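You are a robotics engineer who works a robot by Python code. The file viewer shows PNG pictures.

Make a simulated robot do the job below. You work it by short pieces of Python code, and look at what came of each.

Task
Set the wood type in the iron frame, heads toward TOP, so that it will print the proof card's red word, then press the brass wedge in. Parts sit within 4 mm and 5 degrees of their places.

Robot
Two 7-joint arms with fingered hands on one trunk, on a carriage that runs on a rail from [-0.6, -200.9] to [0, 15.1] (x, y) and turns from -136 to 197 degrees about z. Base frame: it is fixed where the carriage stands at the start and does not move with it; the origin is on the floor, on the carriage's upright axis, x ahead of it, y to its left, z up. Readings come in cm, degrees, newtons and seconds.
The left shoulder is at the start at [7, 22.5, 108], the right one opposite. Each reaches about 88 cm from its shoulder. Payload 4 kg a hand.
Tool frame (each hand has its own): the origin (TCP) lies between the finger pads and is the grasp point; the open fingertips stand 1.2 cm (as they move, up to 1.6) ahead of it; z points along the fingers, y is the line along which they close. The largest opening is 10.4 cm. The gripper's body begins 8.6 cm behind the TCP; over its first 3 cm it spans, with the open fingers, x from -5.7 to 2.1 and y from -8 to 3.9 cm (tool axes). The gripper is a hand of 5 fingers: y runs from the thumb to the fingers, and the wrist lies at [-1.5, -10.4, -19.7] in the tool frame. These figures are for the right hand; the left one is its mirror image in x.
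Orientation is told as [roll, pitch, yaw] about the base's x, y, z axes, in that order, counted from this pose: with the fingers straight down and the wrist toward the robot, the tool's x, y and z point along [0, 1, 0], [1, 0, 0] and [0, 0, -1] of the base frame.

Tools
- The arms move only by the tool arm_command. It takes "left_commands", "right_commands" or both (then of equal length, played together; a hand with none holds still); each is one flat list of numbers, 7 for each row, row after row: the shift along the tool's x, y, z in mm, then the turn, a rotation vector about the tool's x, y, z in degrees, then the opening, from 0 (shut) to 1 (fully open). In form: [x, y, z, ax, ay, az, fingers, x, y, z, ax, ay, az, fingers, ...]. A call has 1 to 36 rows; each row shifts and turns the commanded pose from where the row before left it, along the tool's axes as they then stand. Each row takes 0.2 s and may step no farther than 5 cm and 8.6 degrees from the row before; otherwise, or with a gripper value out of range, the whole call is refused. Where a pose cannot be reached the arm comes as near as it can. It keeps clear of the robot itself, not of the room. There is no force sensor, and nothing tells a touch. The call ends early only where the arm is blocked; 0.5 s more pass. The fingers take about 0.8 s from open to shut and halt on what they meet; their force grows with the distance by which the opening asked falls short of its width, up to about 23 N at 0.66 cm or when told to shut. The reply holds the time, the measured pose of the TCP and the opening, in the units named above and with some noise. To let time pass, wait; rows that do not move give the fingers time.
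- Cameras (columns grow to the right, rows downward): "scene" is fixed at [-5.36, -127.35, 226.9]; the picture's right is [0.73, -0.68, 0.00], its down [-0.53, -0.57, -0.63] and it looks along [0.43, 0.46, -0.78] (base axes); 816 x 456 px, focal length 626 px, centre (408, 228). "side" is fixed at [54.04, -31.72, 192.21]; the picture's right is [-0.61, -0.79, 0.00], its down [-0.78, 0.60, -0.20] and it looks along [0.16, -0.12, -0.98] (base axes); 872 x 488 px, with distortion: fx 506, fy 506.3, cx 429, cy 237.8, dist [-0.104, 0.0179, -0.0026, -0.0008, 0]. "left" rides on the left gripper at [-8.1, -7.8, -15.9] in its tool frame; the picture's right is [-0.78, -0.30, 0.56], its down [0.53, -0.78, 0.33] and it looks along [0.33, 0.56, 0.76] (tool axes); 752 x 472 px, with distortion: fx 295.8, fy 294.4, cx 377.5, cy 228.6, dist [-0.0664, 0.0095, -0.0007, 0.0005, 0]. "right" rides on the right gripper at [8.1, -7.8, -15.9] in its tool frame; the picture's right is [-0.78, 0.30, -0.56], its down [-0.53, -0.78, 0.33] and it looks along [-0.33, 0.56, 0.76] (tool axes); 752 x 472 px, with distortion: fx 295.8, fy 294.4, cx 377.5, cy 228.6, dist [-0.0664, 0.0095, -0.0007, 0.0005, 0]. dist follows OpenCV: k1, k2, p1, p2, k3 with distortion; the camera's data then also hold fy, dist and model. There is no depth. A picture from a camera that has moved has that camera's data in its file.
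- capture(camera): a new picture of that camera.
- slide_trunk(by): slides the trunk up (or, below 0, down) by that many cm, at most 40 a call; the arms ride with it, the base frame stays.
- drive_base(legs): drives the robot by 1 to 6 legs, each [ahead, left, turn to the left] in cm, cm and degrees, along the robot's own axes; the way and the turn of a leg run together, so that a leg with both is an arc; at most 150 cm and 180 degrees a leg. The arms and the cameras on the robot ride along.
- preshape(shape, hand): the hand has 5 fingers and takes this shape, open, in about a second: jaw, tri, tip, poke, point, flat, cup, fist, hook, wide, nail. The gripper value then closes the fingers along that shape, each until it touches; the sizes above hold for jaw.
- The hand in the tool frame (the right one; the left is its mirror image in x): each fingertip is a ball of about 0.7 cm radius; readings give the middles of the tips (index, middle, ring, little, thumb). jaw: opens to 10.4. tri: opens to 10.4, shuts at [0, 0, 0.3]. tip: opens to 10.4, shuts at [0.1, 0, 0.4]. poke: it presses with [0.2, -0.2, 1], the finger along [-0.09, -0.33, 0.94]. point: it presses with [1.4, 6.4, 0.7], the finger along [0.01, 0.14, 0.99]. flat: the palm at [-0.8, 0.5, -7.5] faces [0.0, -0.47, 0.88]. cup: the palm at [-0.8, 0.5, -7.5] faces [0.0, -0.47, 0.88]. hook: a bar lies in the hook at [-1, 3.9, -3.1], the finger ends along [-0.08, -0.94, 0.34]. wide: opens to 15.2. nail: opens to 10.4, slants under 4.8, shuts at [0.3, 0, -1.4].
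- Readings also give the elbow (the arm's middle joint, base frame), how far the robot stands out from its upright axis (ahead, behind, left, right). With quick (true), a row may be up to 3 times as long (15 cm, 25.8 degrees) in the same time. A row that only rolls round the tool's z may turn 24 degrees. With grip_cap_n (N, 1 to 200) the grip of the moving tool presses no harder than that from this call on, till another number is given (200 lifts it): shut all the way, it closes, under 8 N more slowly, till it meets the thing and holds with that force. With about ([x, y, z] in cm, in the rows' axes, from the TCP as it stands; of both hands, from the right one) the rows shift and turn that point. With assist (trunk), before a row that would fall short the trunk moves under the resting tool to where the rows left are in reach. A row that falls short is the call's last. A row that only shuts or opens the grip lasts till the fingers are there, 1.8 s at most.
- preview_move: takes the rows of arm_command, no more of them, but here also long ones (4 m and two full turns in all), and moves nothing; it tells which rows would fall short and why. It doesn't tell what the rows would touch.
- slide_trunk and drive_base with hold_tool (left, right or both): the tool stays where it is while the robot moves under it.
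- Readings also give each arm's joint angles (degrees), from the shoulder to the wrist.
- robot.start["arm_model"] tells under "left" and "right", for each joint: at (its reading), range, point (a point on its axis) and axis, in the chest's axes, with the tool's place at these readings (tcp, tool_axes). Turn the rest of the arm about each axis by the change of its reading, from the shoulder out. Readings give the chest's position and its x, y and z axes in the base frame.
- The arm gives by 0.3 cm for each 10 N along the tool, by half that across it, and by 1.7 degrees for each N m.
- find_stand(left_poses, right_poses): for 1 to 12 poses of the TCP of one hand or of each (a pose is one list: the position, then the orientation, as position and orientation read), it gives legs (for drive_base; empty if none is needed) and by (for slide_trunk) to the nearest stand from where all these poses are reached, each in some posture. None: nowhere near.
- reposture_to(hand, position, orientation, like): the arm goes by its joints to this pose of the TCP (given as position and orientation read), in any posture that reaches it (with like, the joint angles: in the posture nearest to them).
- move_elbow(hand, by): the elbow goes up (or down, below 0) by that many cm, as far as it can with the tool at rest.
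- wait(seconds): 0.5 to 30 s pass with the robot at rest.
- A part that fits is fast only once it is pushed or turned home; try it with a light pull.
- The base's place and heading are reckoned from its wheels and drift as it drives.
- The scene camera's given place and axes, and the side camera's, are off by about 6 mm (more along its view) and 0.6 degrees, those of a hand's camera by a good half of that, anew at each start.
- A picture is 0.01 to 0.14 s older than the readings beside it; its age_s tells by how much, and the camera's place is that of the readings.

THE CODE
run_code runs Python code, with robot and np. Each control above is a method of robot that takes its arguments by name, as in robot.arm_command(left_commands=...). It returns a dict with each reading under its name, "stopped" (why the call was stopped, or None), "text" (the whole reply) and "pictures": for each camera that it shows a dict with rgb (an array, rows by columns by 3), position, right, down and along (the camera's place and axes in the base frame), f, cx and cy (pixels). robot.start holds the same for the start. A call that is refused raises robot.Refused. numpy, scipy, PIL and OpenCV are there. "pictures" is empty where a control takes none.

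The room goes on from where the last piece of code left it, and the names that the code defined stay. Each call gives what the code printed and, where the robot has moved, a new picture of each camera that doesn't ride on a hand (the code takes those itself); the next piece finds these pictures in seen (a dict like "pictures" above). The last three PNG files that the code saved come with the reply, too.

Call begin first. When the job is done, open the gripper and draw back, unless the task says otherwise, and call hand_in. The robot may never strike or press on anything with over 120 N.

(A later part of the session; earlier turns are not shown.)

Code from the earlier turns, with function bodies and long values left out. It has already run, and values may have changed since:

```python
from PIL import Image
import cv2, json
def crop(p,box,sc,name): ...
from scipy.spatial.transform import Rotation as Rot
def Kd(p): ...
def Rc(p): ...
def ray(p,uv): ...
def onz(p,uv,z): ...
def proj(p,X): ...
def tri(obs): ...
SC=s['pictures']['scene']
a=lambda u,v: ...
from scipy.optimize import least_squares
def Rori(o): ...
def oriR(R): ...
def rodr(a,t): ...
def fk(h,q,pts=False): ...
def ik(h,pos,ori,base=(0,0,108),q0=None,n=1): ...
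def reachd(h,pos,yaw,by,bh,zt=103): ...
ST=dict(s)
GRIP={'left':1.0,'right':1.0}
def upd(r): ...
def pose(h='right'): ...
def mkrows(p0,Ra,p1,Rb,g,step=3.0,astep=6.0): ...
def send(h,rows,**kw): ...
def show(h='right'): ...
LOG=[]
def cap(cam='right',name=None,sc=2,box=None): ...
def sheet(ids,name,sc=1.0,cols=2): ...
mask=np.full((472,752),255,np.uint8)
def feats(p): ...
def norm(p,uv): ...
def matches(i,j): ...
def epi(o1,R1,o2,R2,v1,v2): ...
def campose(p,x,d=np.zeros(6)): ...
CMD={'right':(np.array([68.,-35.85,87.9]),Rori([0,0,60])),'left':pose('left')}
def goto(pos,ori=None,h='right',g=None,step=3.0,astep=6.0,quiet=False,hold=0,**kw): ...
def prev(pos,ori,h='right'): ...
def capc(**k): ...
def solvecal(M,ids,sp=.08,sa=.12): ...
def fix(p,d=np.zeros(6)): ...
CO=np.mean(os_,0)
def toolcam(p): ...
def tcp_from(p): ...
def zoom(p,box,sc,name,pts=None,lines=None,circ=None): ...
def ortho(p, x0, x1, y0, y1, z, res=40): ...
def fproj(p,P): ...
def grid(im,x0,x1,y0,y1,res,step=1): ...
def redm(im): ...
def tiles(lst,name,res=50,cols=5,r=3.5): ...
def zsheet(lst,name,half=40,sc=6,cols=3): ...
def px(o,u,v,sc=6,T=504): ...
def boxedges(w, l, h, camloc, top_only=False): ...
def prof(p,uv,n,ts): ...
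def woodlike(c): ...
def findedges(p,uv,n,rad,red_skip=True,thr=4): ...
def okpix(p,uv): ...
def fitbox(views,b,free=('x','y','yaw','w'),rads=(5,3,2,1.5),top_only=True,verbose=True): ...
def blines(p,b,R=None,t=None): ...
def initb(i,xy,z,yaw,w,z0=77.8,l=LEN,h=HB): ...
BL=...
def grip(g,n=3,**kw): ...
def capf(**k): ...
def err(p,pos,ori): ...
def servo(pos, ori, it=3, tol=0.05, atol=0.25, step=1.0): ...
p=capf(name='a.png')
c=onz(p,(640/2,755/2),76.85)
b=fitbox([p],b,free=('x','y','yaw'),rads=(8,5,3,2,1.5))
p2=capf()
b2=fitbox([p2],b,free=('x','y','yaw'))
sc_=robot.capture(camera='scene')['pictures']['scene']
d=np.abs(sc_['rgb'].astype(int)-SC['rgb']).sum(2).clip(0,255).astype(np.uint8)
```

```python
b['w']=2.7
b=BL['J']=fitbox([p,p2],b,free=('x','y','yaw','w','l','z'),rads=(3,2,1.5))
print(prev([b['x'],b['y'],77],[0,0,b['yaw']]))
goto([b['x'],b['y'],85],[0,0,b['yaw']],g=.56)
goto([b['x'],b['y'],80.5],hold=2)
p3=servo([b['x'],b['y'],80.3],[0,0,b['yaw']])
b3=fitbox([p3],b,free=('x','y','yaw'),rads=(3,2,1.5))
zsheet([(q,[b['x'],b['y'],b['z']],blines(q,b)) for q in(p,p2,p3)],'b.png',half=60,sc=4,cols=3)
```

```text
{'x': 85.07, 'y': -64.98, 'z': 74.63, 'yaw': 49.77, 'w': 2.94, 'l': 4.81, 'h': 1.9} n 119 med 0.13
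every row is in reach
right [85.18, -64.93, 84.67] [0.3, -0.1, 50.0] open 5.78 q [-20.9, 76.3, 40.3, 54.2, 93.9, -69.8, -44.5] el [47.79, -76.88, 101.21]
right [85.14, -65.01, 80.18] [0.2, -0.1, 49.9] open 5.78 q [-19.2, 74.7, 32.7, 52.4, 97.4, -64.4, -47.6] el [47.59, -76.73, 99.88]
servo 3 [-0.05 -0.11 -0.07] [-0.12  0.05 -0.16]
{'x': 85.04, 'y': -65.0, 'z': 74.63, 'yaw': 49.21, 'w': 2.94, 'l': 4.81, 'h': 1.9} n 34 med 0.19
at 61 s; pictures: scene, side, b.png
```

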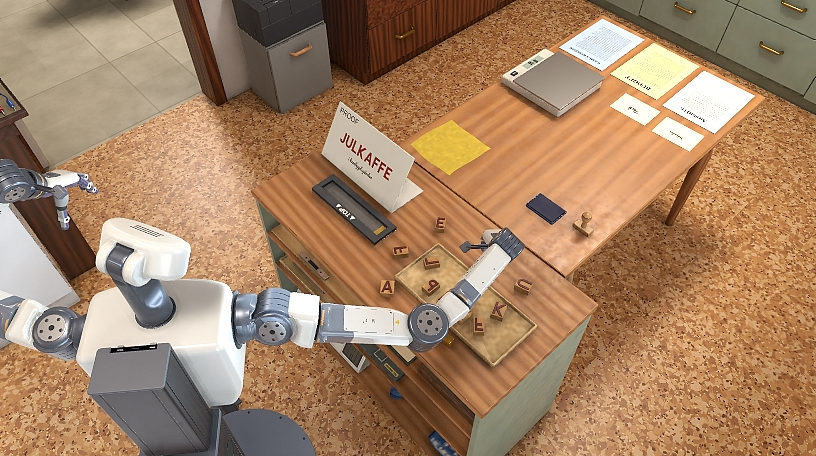

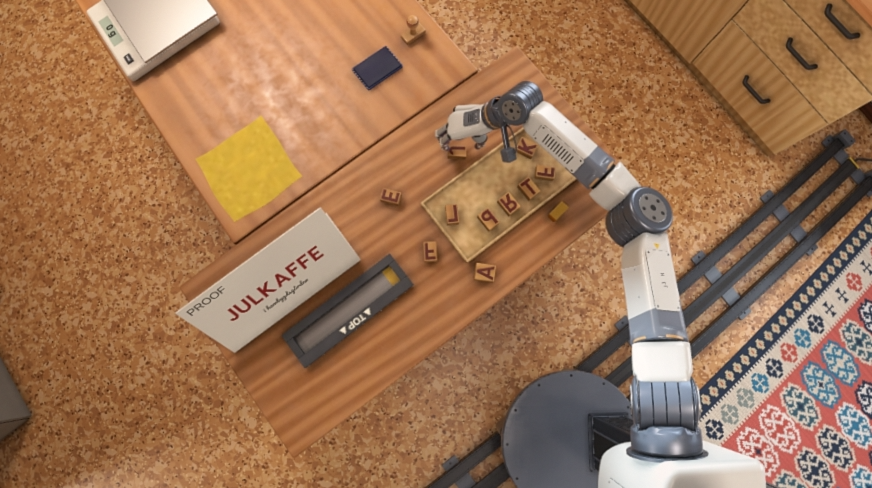

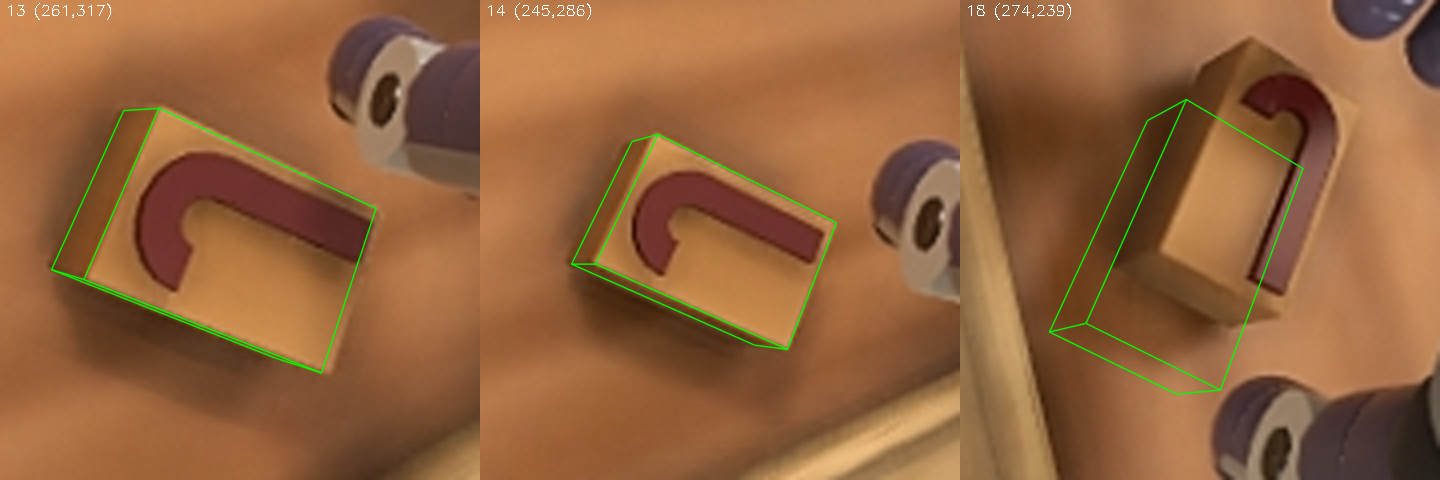

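```python
b.update(x=85.42,y=-64.12,z=76.85,w=2.65,l=4.42)
b=fitbox([p,p2,p3],b,free=('x','y','yaw'),rads=(4,3))
b=BL['J']=fitbox([p,p2,p3],b,free=('x','y','yaw','w','l','z'),rads=(3,2,1.5))
for q in(p,p2,p3): fitbox([q],b,free=('x','y','yaw'),rads=(2,1.5))
print(fitbox([p3],b,free=('x','y','yaw','h'),rads=(3,2,1.5),top_only=False))
for q in LOG[15:19]: print(q['t']-q['cmd'][0], q['tcp'][0]-q['cmd'][0])
zsheet([(q,[b['x'],b['y'],b['z']],blines(q,b)) for q in(p,p2,p3)],'b.png',half=60,sc=4,cols=3)
```

```text
{'x': 85.49, 'y': -64.17, 'z': 76.85, 'yaw': 49.71, 'w': 2.65, 'l': 4.42, 'h': 1.9} n 164 med 0.51
{'x': 85.51, 'y': -64.17, 'z': 76.87, 'yaw': 49.88, 'w': 2.68, 'l': 4.45, 'h': 1.9} n 157 med 0.25
{'x': 85.52, 'y': -64.17, 'z': 76.87, 'yaw': 50.03, 'w': 2.68, 'l': 4.45, 'h': 1.9} n 56 med 0.15
{'x': 85.34, 'y': -64.12, 'z': 76.87, 'yaw': 49.38, 'w': 2.68, 'l': 4.45, 'h': 1.9} n 54 med 0.23
{'x': 85.51, 'y': -64.16, 'z': 76.87, 'yaw': 50.03, 'w': 2.68, 'l': 4.45, 'h': 1.9} n 56 med 0.14
{'x': 85.51, 'y': -64.16, 'z': 76.87, 'yaw': 49.91, 'w': 2.68, 'l': 4.45, 'h': 2.02} n 100 med 0.14
{'x': np.float64(85.50896751054054), 'y': np.float64(-64.16062814873987), 'z': np.float64(76.87447610268285), 'yaw': np.float64(49.91491600828993), 'w': np.float64(2.6775415427935148), 'l': np.float64(4.448430960318795), 'h': np.float64(2.0186333156320595)}
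[ 0.05  0.   -0.19] [ 0.07 -0.03 -0.32]
[ 0.05  0.   -0.36] [-0.01  0.07 -0.32]
[ 0.15  0.04 -0.13] [ 0.12  0.01 -0.2 ]
[ 0.1  -0.07 -0.2 ] [-0.12  0.09 -0.29]
at 61 s; pictures: b.png
```

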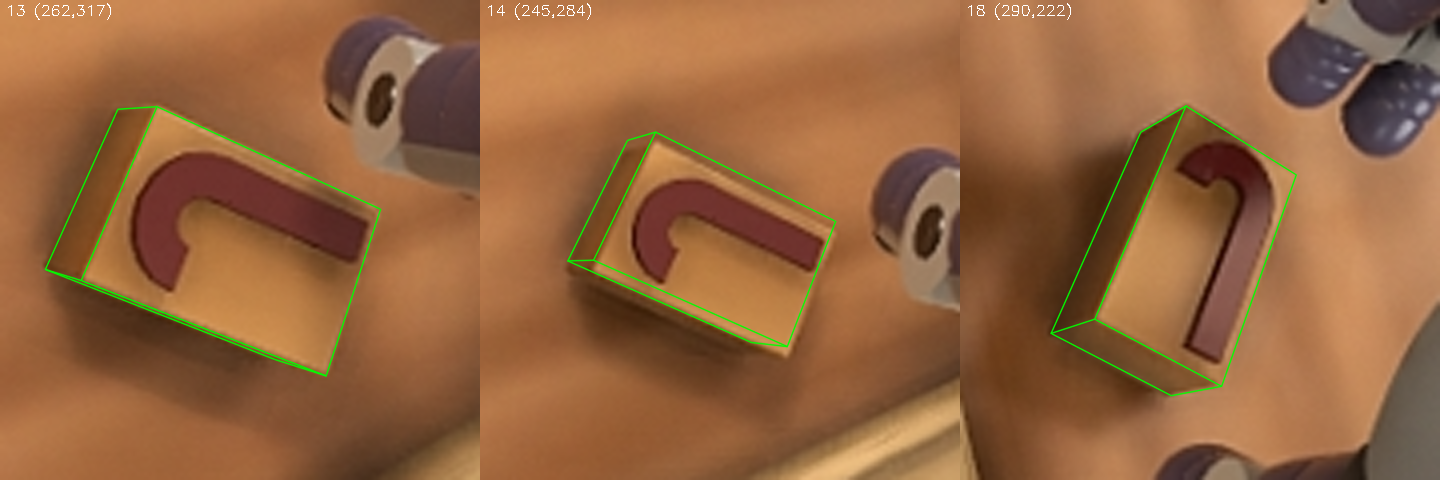

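```python
HB=2.0
for k in BL:
    if k!='W': BL[k]['h']=HB
def rel(p,b):
    # block pose in the tool frame from this picture's camera pose
    return p['R'].T@(np.array([b['x'],b['y'],b['z']])-p['t'])
OFF=np.array([.06,0,-.25])
goto(np.array([b['x'],b['y'],78.5])-OFF,[0,0,b['yaw']],step=1,hold=1)
goto(np.array([b['x'],b['y'],76.85])-OFF,step=.6,hold=2)
pa=capf();ba=fitbox([pa],b,free=('x','y','yaw'),rads=(3,2,1.5),top_only=False);print(rel(pa,ba),pa['t'])
zsheet([(pa,[b['x'],b['y'],b['z']],blines(pa,ba))],'b.png',half=80,sc=5,cols=1)
```

```text
right [85.45, -64.14, 78.37] [0.1, 0.2, 49.5] open 5.78 q [-14.8, 74.6, 25.9, 51.5, 98.2, -61.8, -47.7] el [47.87, -76.21, 99.46]
right [85.5, -64.17, 76.78] [0.1, 0.1, 49.5] open 5.78 q [-11.7, 73.5, 22.2, 50.0, 98.3, -60.6, -49.3] el [48.05, -75.63, 98.93]
{'x': 85.44, 'y': -64.2, 'z': 76.87, 'yaw': 48.55, 'w': 2.68, 'l': 4.45, 'h': 2.0} n 55 med 0.25
[-0.06 -0.09 -0.04] [ 85.45 -64.09  76.83]
at 63 s; pictures: scene, side, b.png
```

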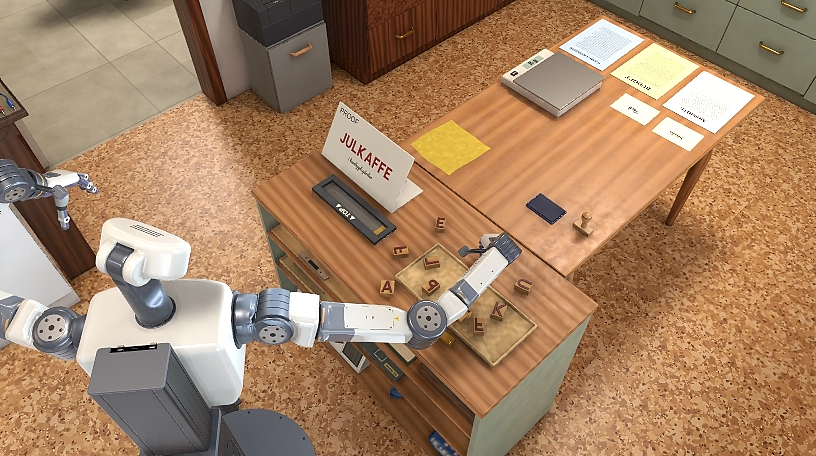

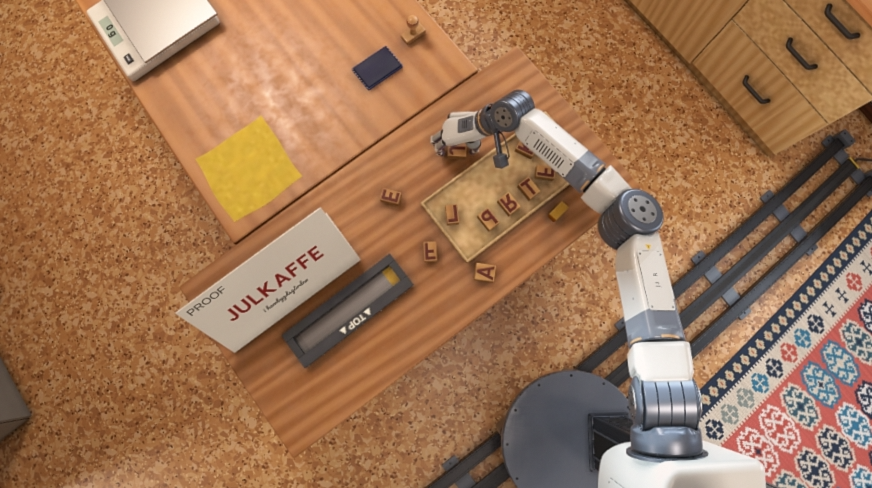

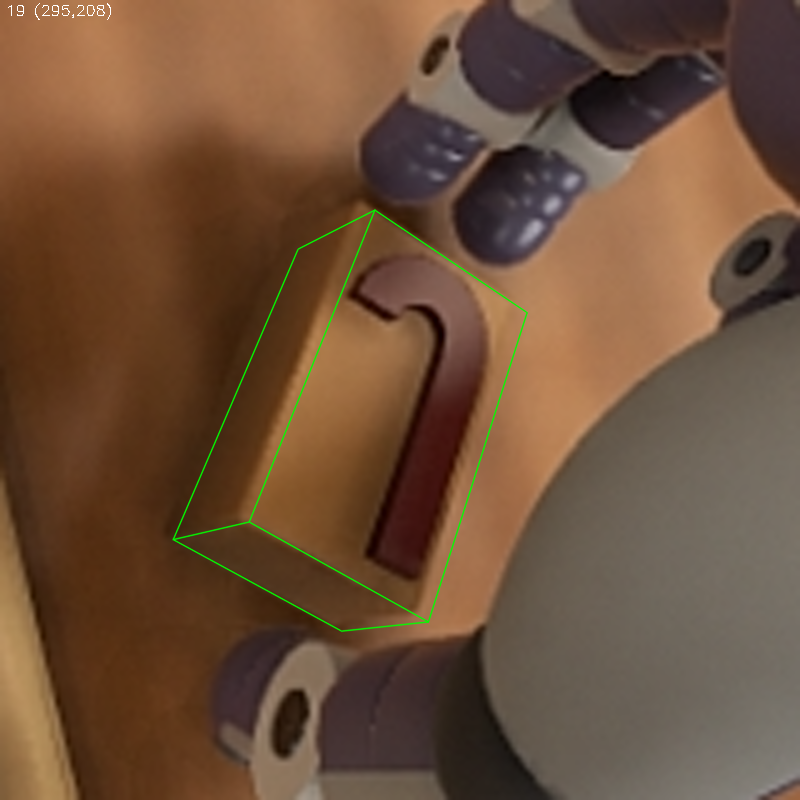

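```python
grip(.46,n=2,grip_cap_n=7)
grip(0.0,n=4,grip_cap_n=7)
pb=capf()
c=CMD['right'][0]
goto(c+[0,0,1.5],step=.5,hold=1);pc=capf()
goto(c+[0,0,6],step=1.5,hold=2);pd=capf()
print(ST['right_fingertips'])
Image.fromarray(np.hstack([zoom(q,(305,215,435,375),4,None) for q in(pb,pc,pd)])).save('b.png')
```

```text
grip 0.46 open 4.8 [[0.78, 3.13, 0.4], [-0.9, 3.07, 0.44], [0.02, -3.23, 0.31]] [85.49, -64.17, 76.78]
grip 0.0 open 4.06 [[0.79, 2.68, 0.43], [-0.72, 2.63, 0.36], [0.0, -2.98, 0.35]] [85.49, -64.17, 76.78]
right [85.31, -64.1, 78.27] [0.0, 0.2, 49.5] open 4.06 q [-15.0, 74.2, 26.5, 51.9, 97.5, -61.9, -47.5] el [47.69, -76.43, 99.73]
right [85.33, -64.25, 82.78] [0.1, 0.1, 49.5] open 4.06 q [-19.4, 76.4, 34.2, 53.8, 96.2, -65.8, -44.5] el [48.24, -76.68, 101.13]
[[0.79, 2.68, 0.43], [-0.72, 2.63, 0.36], [-2.54, -0.38, -6.53], [-3.67, -0.62, -7.09], [0.0, -2.98, 0.35]]
at 68 s; pictures: scene, side, b.png
```

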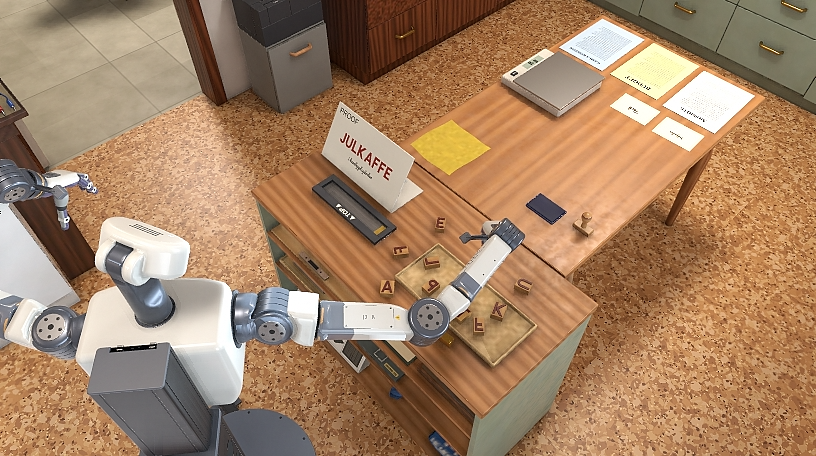

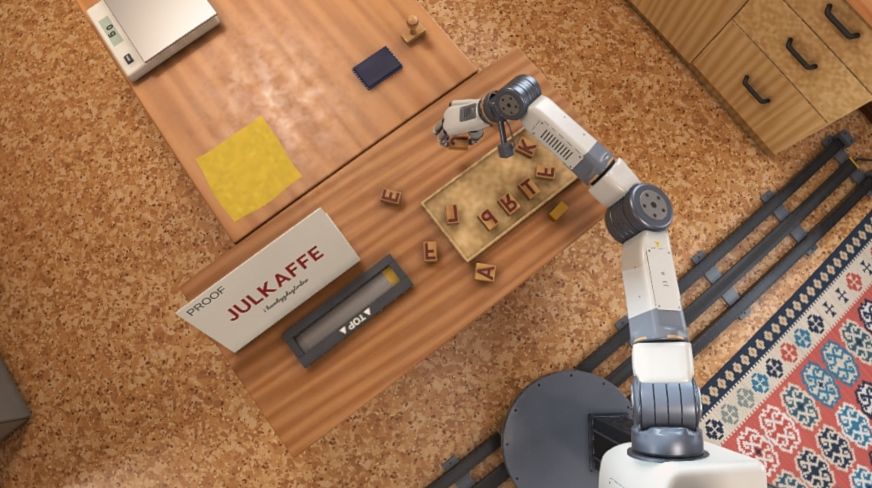

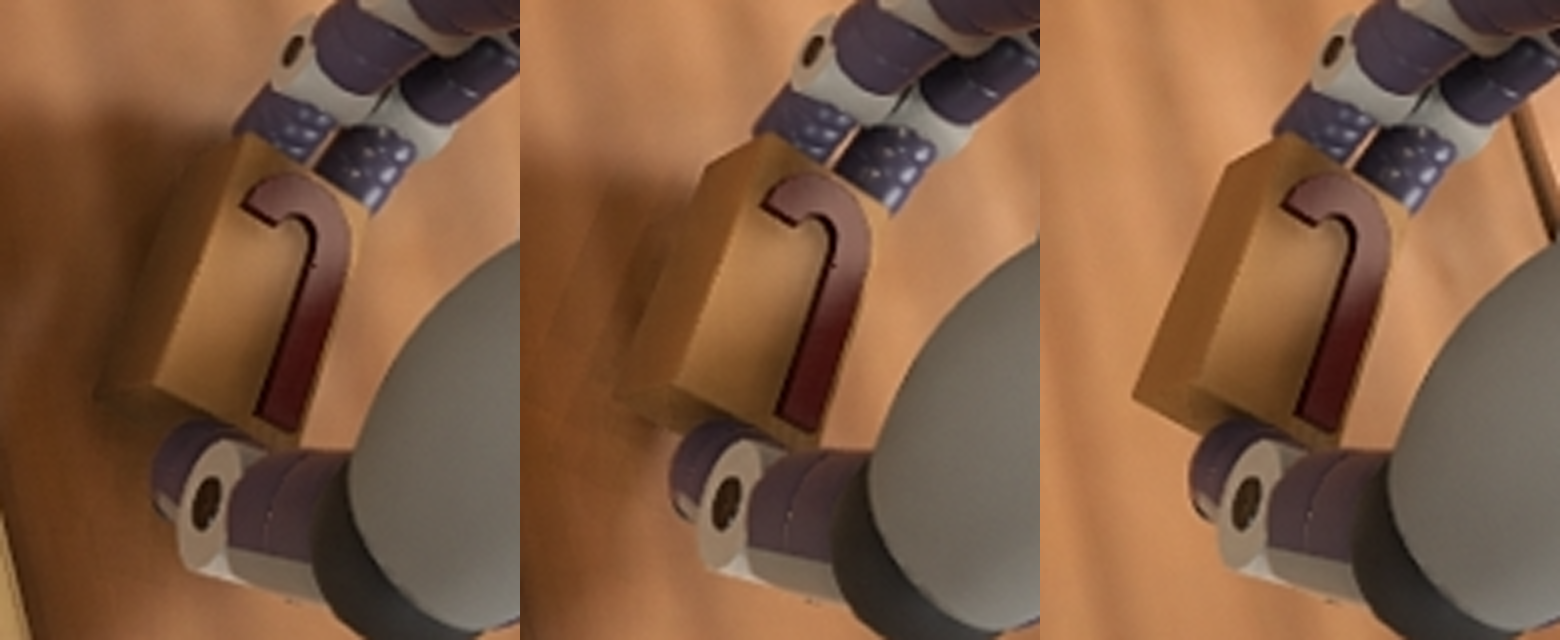

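```python
goto([80,-58,85],[0,0,40])
goto([69,-40,86],[0,0,10])
print(prev([70.8,-8.8,80],[0,0,0]))
goto([70.6,-12,83],[0,0,0.3])
goto([70.8,-8.8,80.3],step=1.5,hold=3)
p=capf(name='a.png');print(p['t'],oriR(p['R']))
Image.fromarray(zoom(p,(250,160,470,420),5,None)).save('b.png')
```

```text
right [80.02, -58.07, 84.79] [0.1, 0.1, 39.8] open 4.06 q [-30.8, 67.8, 49.9, 82.8, 76.0, -67.5, -12.2] el [44.47, -78.84, 97.97]
right [69.0, -40.04, 85.53] [0.4, 0.1, 9.9] open 4.04 q [-32.9, 92.6, 26.7, 114.4, 53.4, -71.7, 76.6] el [50.76, -73.97, 108.88]
right hand would fall short: row 7, 8 (row 7: joint 1, 2 at its end (1 is at the shoulder); short by 4.0 cm and 1.0 degrees; another posture of the arm reaches the last pose; with assist the robot looks for a place from which the rows are in reach)
!! off by [-0.3  -3.69  0.41] clock: 73.3
left_position: [4.01, -0.79, 111.8]
left_orientation: [0.2, 0.0, 32.8]
left_opening: 10.36
left_shape: jaw
left_fingertips: [[-0.57, 5.8, 0.29], [1.05, 5.95, 0.36], [2.78, 5.97, 0.02], [4.34, 5.66, -1.87], [0.01, -5.91, 0.27]]
left_joint angles: [105.7, 69.2, -56.3, 124.9, 99.9, -96.9, 3
right [70.3, -15.69, 83.41] [0.2, 0.2, 1.8] open 4.03 q [-66.4, 146.7, 37.6, 77.0, 79.0, -58.3, 99.4] el [52.74, -44.82, 118.24]
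Traceback (most recent call last):
  File "code26", line 5, in <module>
    goto([70.6,-12,83],[0,0,0.3])
    ~~~~^^^^^^^^^^^^^^^^^^^^^^^^^
  File "code11", line 12, in goto
    print('!! off by',pose(h)[0]-pos, r['text'][:300]); CMD[h]=pose(h); show(h); raise RuntimeError('move failed')
                                                                                 ^^^^^^^^^^^^^^^^^^^^^^^^^^^^^^^^^
RuntimeError: move failed
at 73 s; pictures: scene, side
```

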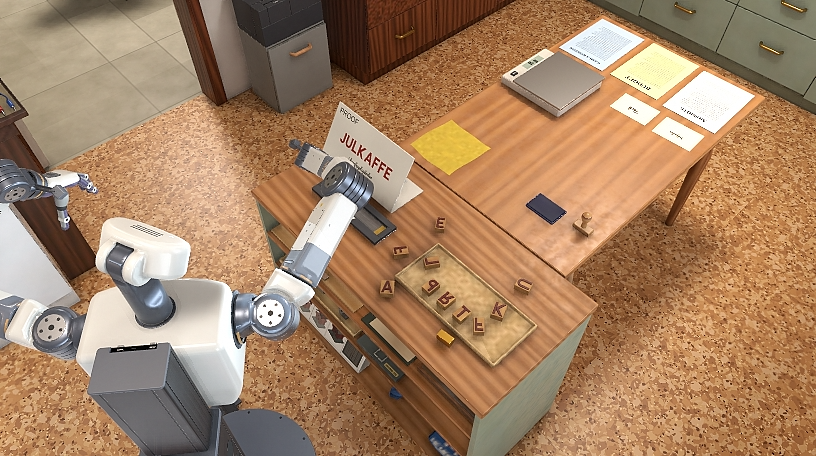

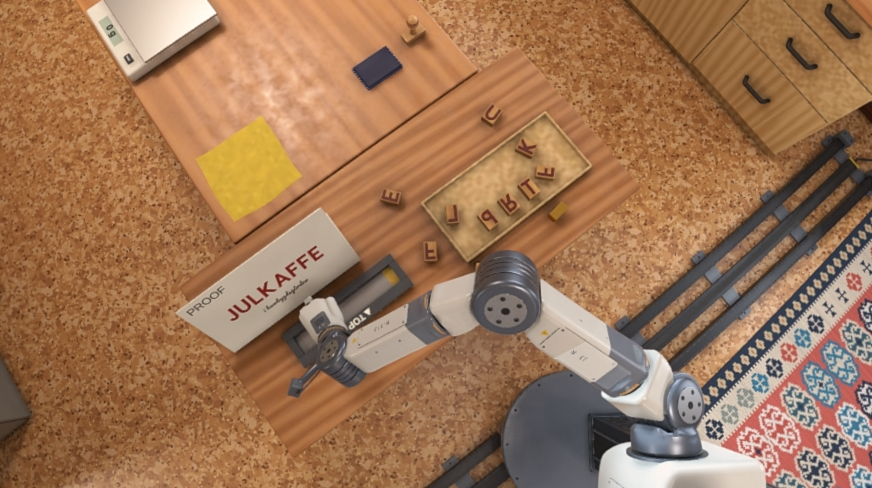

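```python
goto([67,-30,87],[0,0,5]);goto([67,-50,88],[0,0,15])
def scan(pos,yaw,base,q1s=range(-60,100,15)):
    Rb=Rot.from_euler('z',base[1],degrees=True).as_matrix()
    p=Rb.T@(np.array(pos)-[0,base[0],base[2]]);R=Rb.T@Rori([0,0,yaw])
    for q1 in q1s:
        def f(q):
            a,B=fk('right',np.r_[q1,q]);return np.r_[a-p,30*Rot.from_matrix(R.T@B).as_rotvec()]
        r=least_squares(f,[35,20,80,10,-90,30.],max_nfev=60)
        if r.cost<1e-3:
            el=Rb@fk('right',np.r_[q1,r.x],True)[2][3]+[0,base[0],base[2]];print('  ',q1,r.x.round(),el.round())
for zt in(108,116):
  for P in([70.8,-8.6,77.5],[70.8,-33,77.5]):
    print(zt,P);scan(P,0,(-47.7,52.5,zt))
```

```text
right [66.81, -29.9, 86.59] [0.5, 0.0, 4.8] open 4.02 q [-43.9, 124.0, 25.8, 108.5, 65.5, -62.8, 102.4] el [53.25, -60.47, 120.98]
right [66.82, -49.84, 87.93] [0.2, 0.1, 14.8] open 4.02 q [-24.8, 59.4, 46.1, 122.4, 47.5, -91.4, 40.8] el [42.41, -78.25, 92.71]
108 [70.8, -8.6, 77.5]
   60 [-15.  40.  54. -62. -69.  33.] [ 34. -28.  93.]
   75 [-23.  79.  54. -93. -52.  29.] [ 32. -24. 100.]
   90 [ -22.  114.   54. -126.  -38.   36.] [ 33. -24. 107.]
108 [70.8, -33, 77.5]
   -60 [120.  29. 101.  56. -58. 108.] [ 55. -60. 116.]
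   30 [  1.  29. 101. -26. -91.  13.] [ 35. -42.  79.]
   45 [-16.  52. 101. -43. -77.  -8.] [ 31. -32.  85.]
   60 [-24.  71. 101. -52. -65. -20.] [ 30. -26.  93.]
   75 [-26.  90. 101. -58. -53. -29.] [ 30. -24. 100.]
   90 [-24. 109. 101. -63. -40. -39.] [ 32. -23. 107.]
116 [70.8, -8.6, 77.5]
   60 [-16.  54.  45. -74. -56.  39.] [ 34. -28. 100.]
   75 [ -19.   97.   45. -112.  -40.   40.] [ 34. -25. 107.]
   90 [ -11.  144.   45. -176.  -29.   65.] [ 38. -26. 114.]
116 [70.8, -33, 77.5]
   15 [ 27.   4.  95.  -1. -86.  47.] [ 41. -58.  87.]
   30 [ -9.  42.  95. -32. -74.   7.] [ 30. -39.  87.]
   45 [-20.  64.  95. -42. -62. -10.] [ 29. -31.  94.]
   60 [-24.  83.  95. -49. -51. -23.] [ 29. -27. 100.]
   75 [-23. 103.  95. -52. -40. -36.] [ 32. -24. 107.]
   90 [-17. 123.  95. -51. -27. -54.] [ 36. -25. 115.]
at 77 s; pictures: scene, side
```

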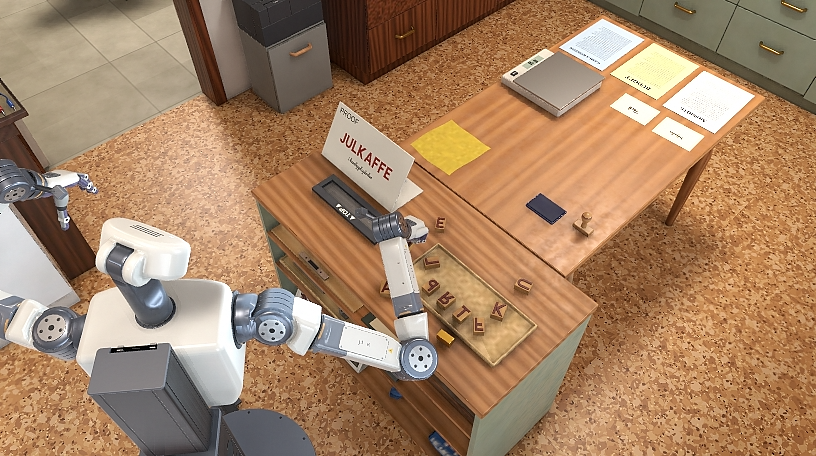

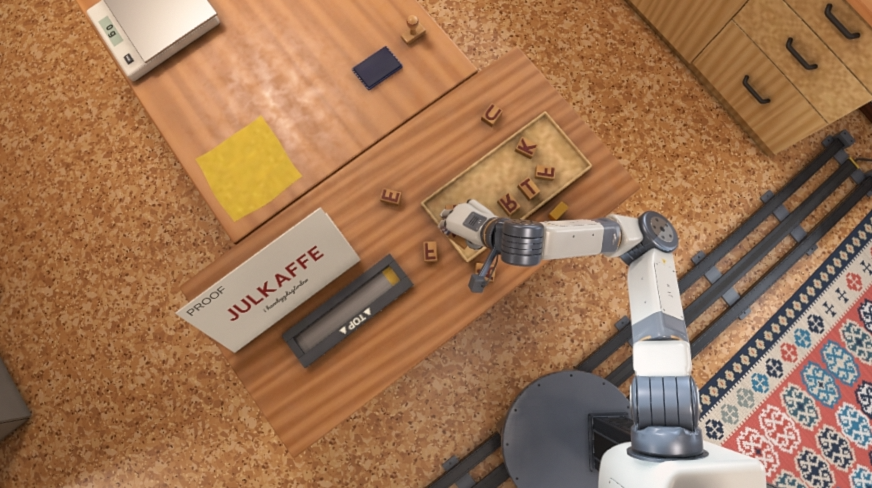

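```python
r=upd(robot.slide_trunk(by=5,hold_tool='right'));show();print(ST['chest position'])
r=upd(robot.move_elbow(hand='right',by=-9));show()
CMD['right']=(pose()[0]+[0,0,.2],Rori([0,0,15]))
print(prev([70.8,-8.8,82],[0,0,0]))
```

```text
right [66.91, -49.96, 87.79] [0.1, 0.2, 14.7] open 3.88 q [-28.1, 55.8, 41.4, 121.5, 42.3, -84.3, 41.5] el [40.58, -78.79, 96.44]
[-0.17, -47.68, 113.05]
right [66.99, -49.87, 87.85] [0.2, 0.1, 14.8] open 3.88 q [-8.2, 39.8, 39.5, 121.5, 31.1, -97.3, 24.0] el [38.76, -71.28, 87.8]
every row is in reach
at 80 s; pictures: scene, side
```

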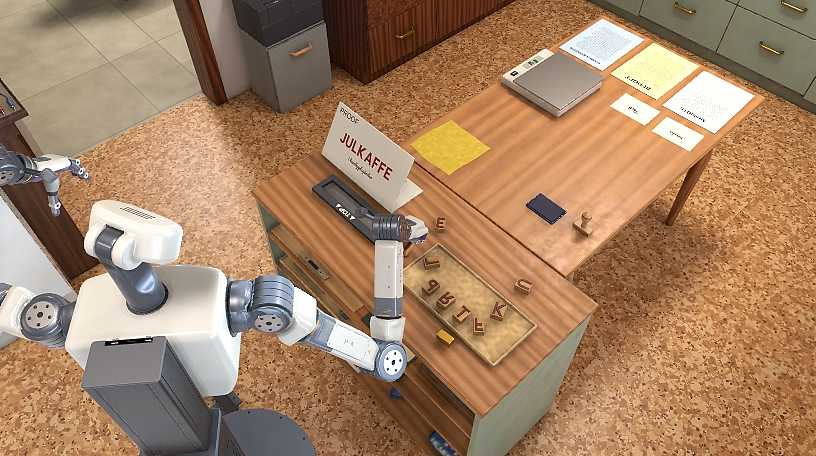

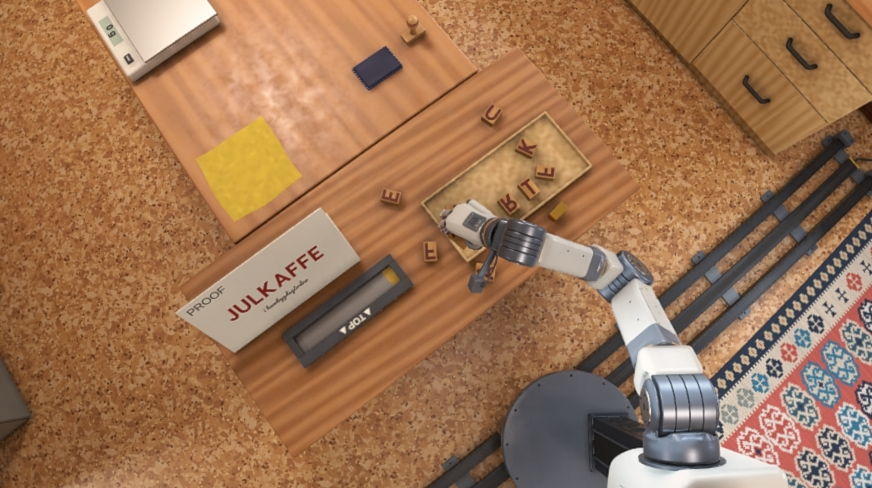

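```python
goto([69,-32,85],[0,0,5])
goto([70.6,-14,83],[0,0,0.3])
goto([70.8,-8.8,80.3],step=1.5,hold=3)
p=capf(name='a.png');print(p['t'],oriR(p['R']),ST['right_fingertips'])
Image.fromarray(zoom(p,(250,160,470,420),5,None)).save('b.png')
```

```text
right [68.98, -32.08, 84.68] [0.2, -0.1, 4.8] open 3.85 q [21.3, 34.7, 1.3, 105.0, 8.4, -99.9, 44.8] el [44.6, -58.15, 87.6]
right [70.48, -14.03, 82.65] [0.3, 0.2, 0.2] open 3.98 q [46.5, 17.2, -15.3, 69.8, -6.7, -91.6, 54.1] el [44.66, -41.26, 92.05]
right [70.89, -8.8, 80.17] [0.5, 0.2, 0.2] open 3.89 q [53.2, 11.5, -17.9, 52.7, -9.7, -82.8, 58.0] el [43.59, -37.3, 94.48]
[70.95 -8.76 80.08] [0.42 0.06 0.2 ] [[0.96, 2.62, 0.42], [-0.75, 2.7, 0.38], [-2.54, -0.38, -6.53], [-3.67, -0.62, -7.09], [0.04, -2.81, 0.3]]
at 85 s; pictures: scene, side, a.png, b.png
```

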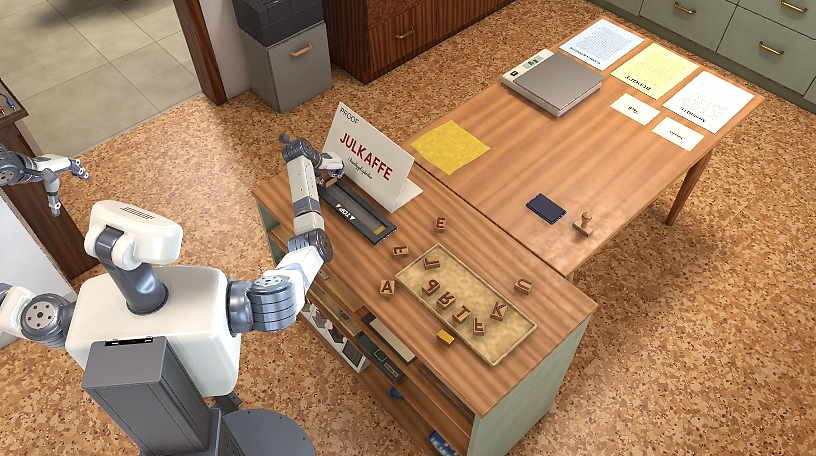

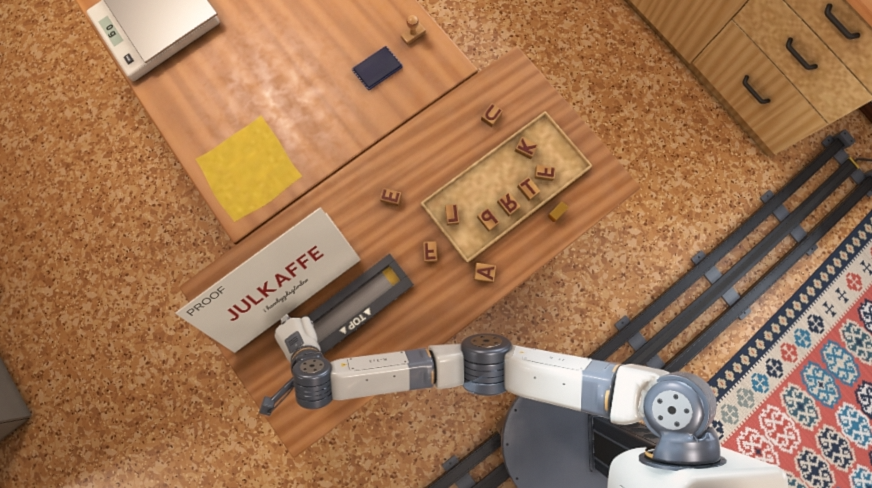

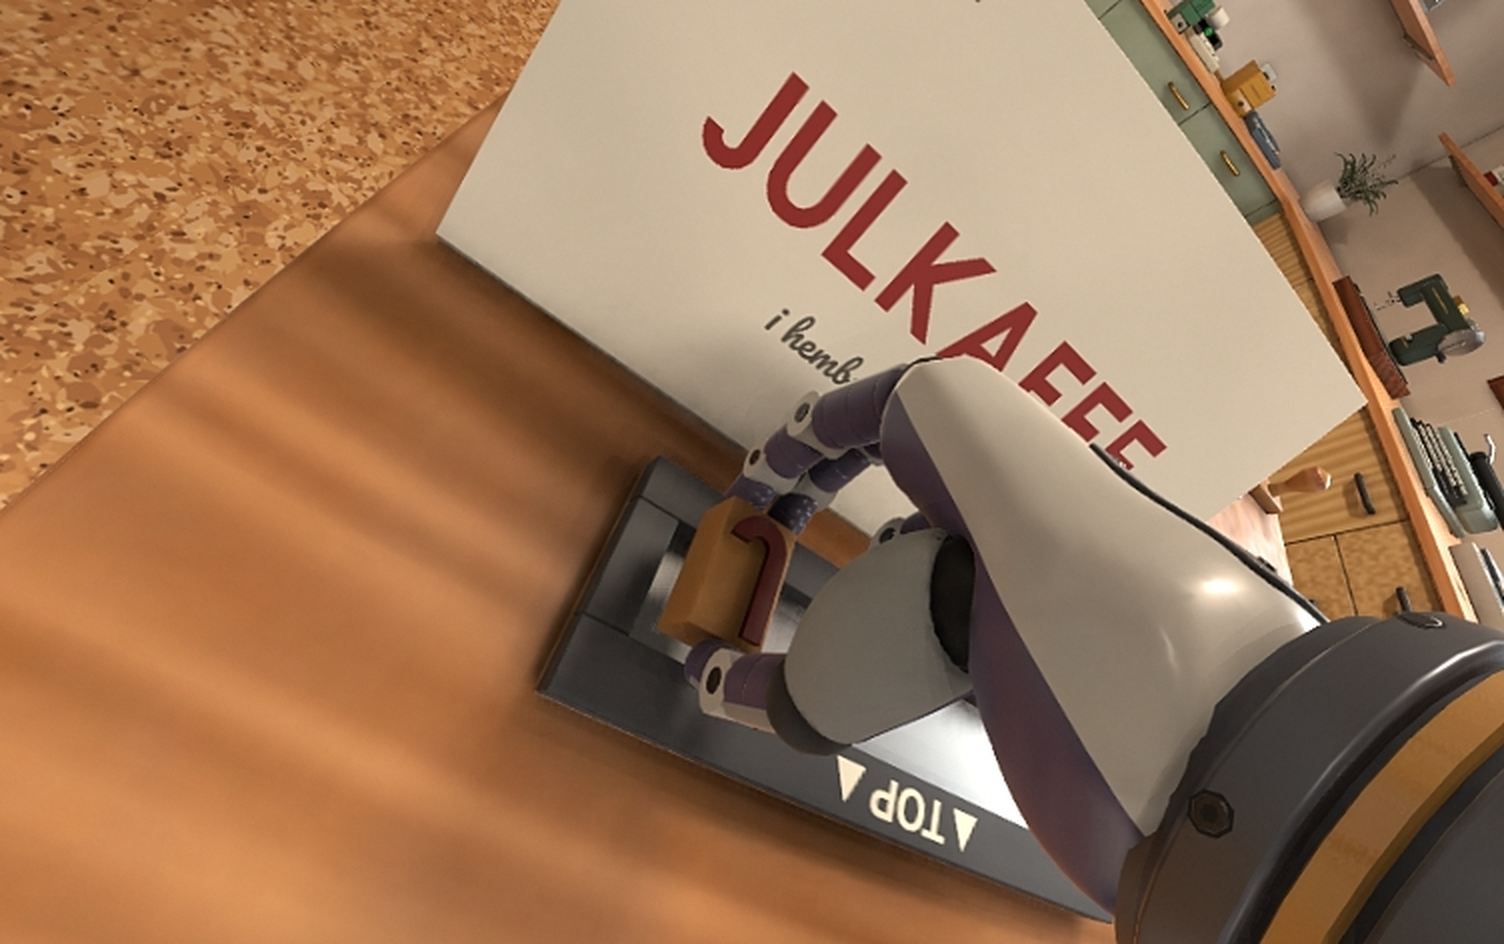

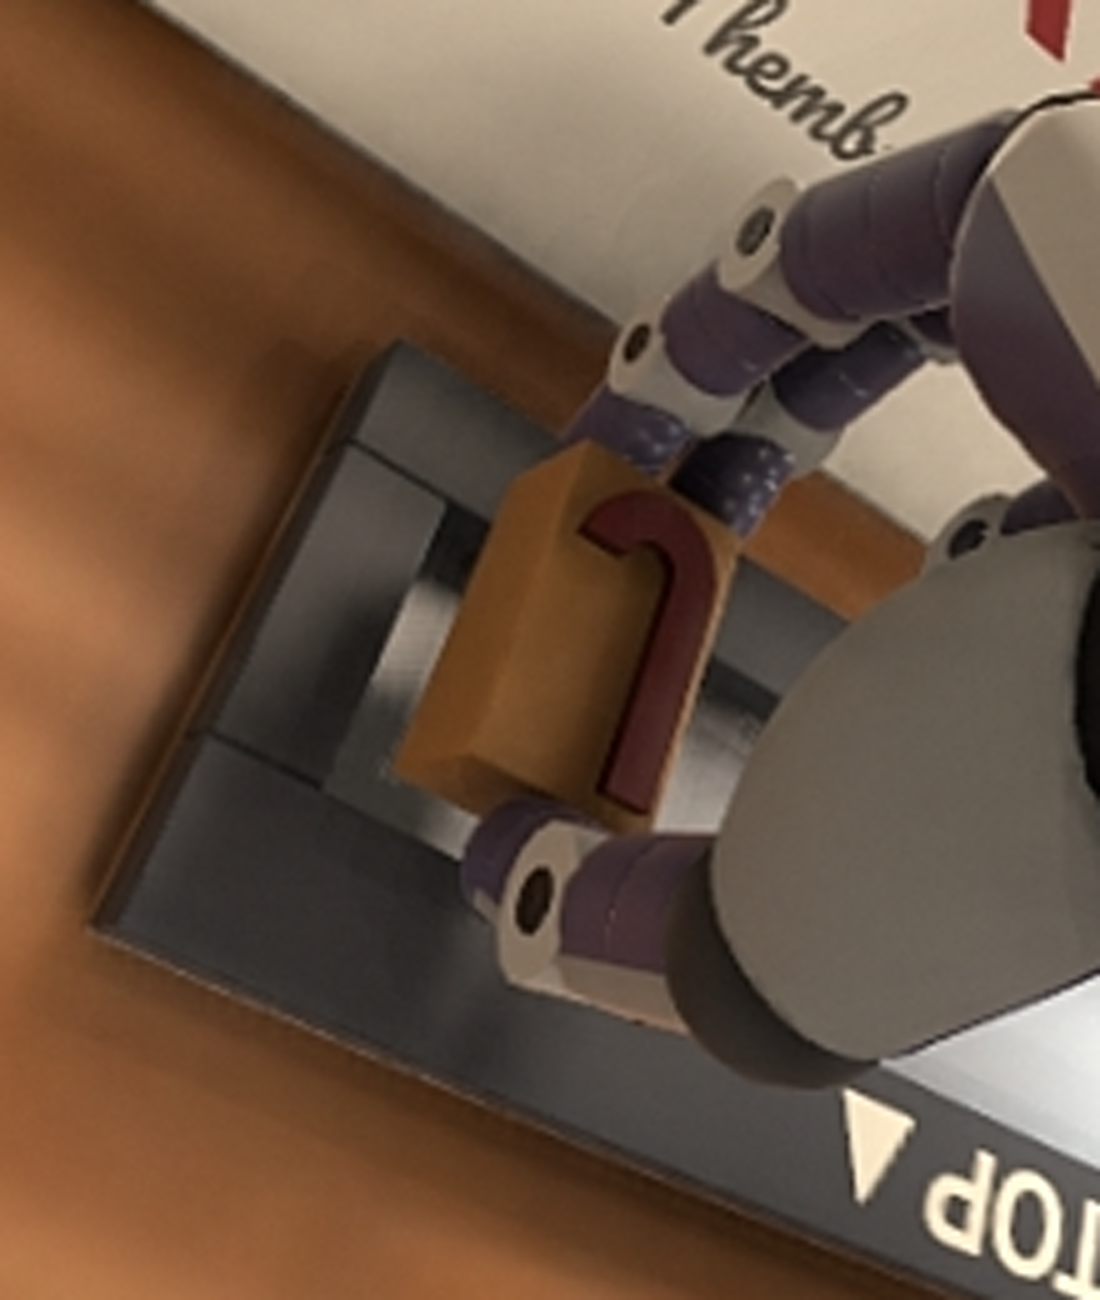

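```python
ZF=76.63;FC=np.array([70.87,-20.88,ZF]);FY=0.33
RF=Rot.from_euler('z',FY,degrees=True).as_matrix()
def F2W(P): return np.array(P,float)@RF.T+FC
def W2F(P): return (np.array(P,float)-FC)@RF
segs={'far':([4.23,-15.4],[4.23,15.4]),'farin':([2.295,-13.7],[2.295,13.7]),'nearin':([-2.295,-13.7],[-2.295,13.7]),
'leftin':([-2.3,13.7],[2.3,13.7]),'rightin':([-2.3,-13.7],[2.3,-13.7]),'left':([-4.86,15.42],[4.23,15.42]),'right':([-4.86,-15.42],[4.23,-15.42])}
for nm,y0 in(('ta',3.43),('tb',-3.43)):
    v=[[-2.82,y0+.79],[-2.82,y0-.79],[-4.36,y0]]
    for i in range(3): segs[nm+str(i)]=(v[i],v[(i+1)%3])
def segpts(nm):
    A,B=[np.array([*x,0.]) for x in segs[nm]];L=np.linalg.norm(A-B)
    ss=np.linspace(.2,.8,6) if L<3 else np.linspace(.3/L,1-.3/L,int(L*2.5))
    d=(B-A)/L;return A+ss[:,None]*(B-A),d,np.array([-d[1],d[0],0])
def imgn(p,P,d):
    uv=fproj(p,P);t=fproj(p,P+.01*d)-uv;t/=np.linalg.norm(t,axis=1)[:,None];return uv,np.c_[-t[:,1],t[:,0]]
for nm in segs:
    P,d,n3=segpts(nm);res=[]
    for i in(0,1,2,3,4,5,6,7,8,9):
        q=LOG[i];q['mask']=mask
        uv,n=imgn(q,F2W(P),RF@d);e=findedges(q,uv,n,1.8,red_skip=False);ok=~np.isnan(e)&okpix(q,uv)
        if ok.sum()>3:
            W=W2F(np.array([onz(q,x,ZF) for x in uv[ok]+n[ok]*e[ok,None]]));res.append(np.median((W-P[ok])@n3))
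    print(nm,np.array(res)*10)
```

```text
far [-0.19 -0.37 -0.25 -0.52 -0.2  -0.19  0.05 -0.18 -0.41 -0.19]
farin [-0.26 -0.38 -0.34 -0.4  -0.32 -0.28 -0.15 -0.39 -0.34 -0.31]
nearin [ 0.44  0.26  0.29 -0.04  0.36  0.16  0.81  0.5   0.11 -0.04]
leftin [-0.14 -0.91 -0.35 -0.23 -0.73 -0.29  0.07 -0.12]
rightin [ 0.05 -0.05 -0.21 -0.26  0.37  0.06 -0.11]
left [0.42 0.32 0.18 0.44 0.   0.23 0.42]
right [ 0.14 -0.01 -0.4  -0.12 -1.26  0.07  0.05 -0.69]
ta0 [-0.42 -0.42 -0.33 -0.26 -0.19 -0.24 -0.29 -0.29 -0.37]
ta1 [-0.08 -0.29 -0.29 -0.16 -0.27 -0.09 -0.26 -0.05  0.13]
ta2 [0.55 0.07 0.33 0.4  0.62 0.51 0.15 0.47 0.29]
tb0 [-0.32 -0.39 -0.47 -0.21 -0.29 -0.29 -0.27 -0.28 -0.38]
tb1 [-0.19 -0.31 -0.21 -0.39 -0.13 -0.15 -0.14 -0.07]
tb2 [0.61 0.52 0.51 0.48 0.91 0.66 0.46 0.55 0.66]
at 85 s; pictures: none, as the robot has not moved
```

```python
SOFF={'far':-.022,'farin':-.033,'nearin':.028,'leftin':-.025,'rightin':0,'left':.03,'right':-.005,'ta0':-.03,'ta1':-.02,'ta2':.04,'tb0':-.03,'tb1':-.017,'tb2':.055}
PLACED={}
def corners(b,R,t):
    return np.array([[sx*b['w']/2,sy*b['l']/2,z] for sx in(1,-1) for sy in(1,-1) for z in(-.2,b['h'])])@R.T+t
def bpose(b): return Rori([0,0,b['yaw']]),np.array([b['x'],b['y'],b['z']])
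def occl(p,held=None):
    m=mask.copy()
    L=[]
    for k,b in PLACED.items():
        c=corners(b,*bpose(b));c[:,2]=np.maximum(c[:,2],ZF);L.append(fproj(p,c))
    if held is not None: L.append(fproj(toolcam(p),corners(held['b'],held['R'],held['t'])))
    for uv in L:
        if np.abs(uv).max()<2000:
            hull=cv2.convexHull(np.round(uv).astype(np.int32));cv2.fillPoly(m,[hull],0);cv2.polylines(m,[hull],True,0,5)
    return m
def shifted(p,x):
    q=dict(p);dR=Rot.from_rotvec(np.radians(x[3:6])).as_matrix()
    q['position']=p['t']+dR@(p['position']-p['t'])+x[:3];q['right'],q['down'],q['along']=(dR@Rc(p)).T
    q['t'],q['R']=tcp_from(q);return q
def locate(p,held=None,verbose=True):
    prof(p,np.zeros((1,2)),np.zeros((1,2)),np.zeros(1));p['mask']=occl(p,held);x=np.zeros(6)
    for rad in(3.5,2,1.5):
        q=shifted(p,x);O=[]
        for nm in segs:
            P,d,n3=segpts(nm);P=F2W(P+SOFF[nm]*n3)
            infront=((P-q['position'])@q['along'])>0.55*np.linalg.norm(P-q['position'],axis=1)
            P=P[infront]
            if not len(P):continue
            uv,n=imgn(q,P,RF@d);e=findedges(q,uv,n,rad,red_skip=False,thr=6);ok=~np.isnan(e)&okpix(q,uv)
            if ok.any():O.append((P[ok],uv[ok]+n[ok]*e[ok,None],n[ok]))
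        P,U,Nn=[np.vstack(a) for a in zip(*O)]
        def f(x): return np.r_[((fproj(shifted(p,x),P)-U)*Nn).sum(1)/.6,x/[.08,.08,.08,.08,.08,.1]]
        r=least_squares(f,x,loss='soft_l1');x=r.x
    q=shifted(p,x)
    if verbose:print('locate',x,'n',len(P),'med',(np.median(np.abs(r.fun))*.6).round(2),'tcp',q['t'],oriR(q['R']))
    return q
def fitheld(p,b,x0=None,z0=0.,zs=.06,free_w=False,verbose=True):
    q=toolcam(p);q.pop('mask',None);prof(q,np.zeros((1,2)),np.zeros((1,2)),np.zeros(1))
    fl=q['fl'];wood=((fl[...,2]/(fl[...,1]+1)<0.75)&(fl[...,0]>1.2*fl[...,1]))
    tm=np.full((472,752),255,np.uint8)
    # hide thumb
    th=fproj(q,np.array([[0,-b['l']/2-.65,.3]]))[0];cv2.circle(tm,tuple(np.round(th).astype(int).tolist()),17,0,-1)
    cv2.fillPoly(tm,[np.array([[th[0],th[1]-10],[392,324],[400,300],[430,268],[480,268],[480,390],[th[0],390]]).astype(np.int32)],0);q['mask']=tm
    E=boxedges(b['w'],b['l'],b['h'],CO);PP=[];DD=[]
    for nm,A,B in E:
        ss=np.linspace(.08,.92,int(np.linalg.norm(A-B)*5));PP.append(A+ss[:,None]*(B-A));DD.append(np.tile((B-A)/np.linalg.norm(B-A),(len(ss),1)))
    PP=np.vstack(PP);DD=np.vstack(DD)
    def RT(x): return Rot.from_rotvec(np.radians(x[3:6])).as_matrix(),x[:3]
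    pri=np.array([0,-.05,z0,0,0,0.]);sd=np.array([.5,.2,zs,2.5,2.5,3])
    def score(x):
        R,t=RT(x);uv,n=imgn(q,PP@R.T+t,DD@R.T);Pf=prof(q,uv,n,np.array([-1.,1.]))
        red=((Pf[...,2]/(Pf[...,1]+1)>0.70)&(Pf[...,0]>1.5*Pf[...,1])).any(1)
        return (np.sqrt(np.linalg.norm(Pf[:,1]-Pf[:,0],axis=1))*okpix(q,uv)*~red).sum()
    if x0 is None:
        c=[np.array([a,b_,z0,0,0,y]) for a in np.arange(-.4,.41,.05) for b_ in np.arange(-.35,.26,.05) for y in(-3,-1.5,0,1.5,3)]
        x=max(c,key=score)
    else: x=np.array(x0,float)
    for rad in(2.5,2,1.5):
        R,t=RT(x);uv,n=imgn(q,PP@R.T+t,DD@R.T);e=findedges(q,uv,n,rad,thr=3);ok=~np.isnan(e)&okpix(q,uv)
        U=uv[ok]+n[ok]*e[ok,None]
        def f(x):
            R,t=RT(x);return np.r_[((fproj(q,PP[ok]@R.T+t)-U)*n[ok]).sum(1)/.7,(x-pri)/sd*2]
        r=least_squares(f,x,loss='soft_l1');x=r.x
    R,t=RT(x)
    if verbose:print('held',x,'n',ok.sum(),'med',(np.median(np.abs(r.fun))*.7).round(2))
    return dict(b=b,R=R,t=t,x=x)
def framelines():
    return [F2W(np.array([[*A,0],[*B,0]])[0]+np.linspace(0,1,12)[:,None]*(np.array([*B,0])-[*A,0])) for A,B in segs.values()]
def heldworld(q,H):
    R=q['R']@H['R'];t=q['t']+q['R']@H['t'];bot=t+R[:,2]*H['b']['h']
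    return R,t,bot
def report(q,H,name='b.png',box=(250,190,470,420),sc=5):
    R,t,bot=heldworld(q,H)
    print('block top(F)',W2F(t),'bottom(F)',W2F(bot),'ori',oriR(R)-[0,0,FY])
    if name: zoom(q,box,sc,name,lines=[fproj(q,l) for l in blines(q,H['b'],R,t)+[l for l in framelines() if np.abs(fproj(q,l)).max()<900]])
    return R,t,bot
b=BL['J'];b['l']=4.42;b['w']=2.66
for q_ in(pb,pd): fitheld(q_,b,z0=-.04)
H=fitheld(p,b,z0=-.04)
q=locate(p,H);report(q,H)
```

```text
held [ 0.14 -0.03 -0.03 -1.03  1.29 -0.96] n 91 med 0.28
held [ 0.12 -0.05 -0.04 -0.4   1.45 -0.58] n 98 med 0.24
held [ 0.13 -0.04 -0.12 -0.28  0.66  0.01] n 93 med 0.2
locate [-0.01 -0.08 -0.02  0.02 -0.02 -0.  ] n 86 med 0.14 tcp [70.94 -8.84 80.05] [0.45 0.04 0.2 ]
block top(F) [ 0.1  12.17  3.55] bottom(F) [ 0.11 12.21  1.55] ori [ 1.1  -0.24 -0.14]
at 85 s; pictures: b.png
```

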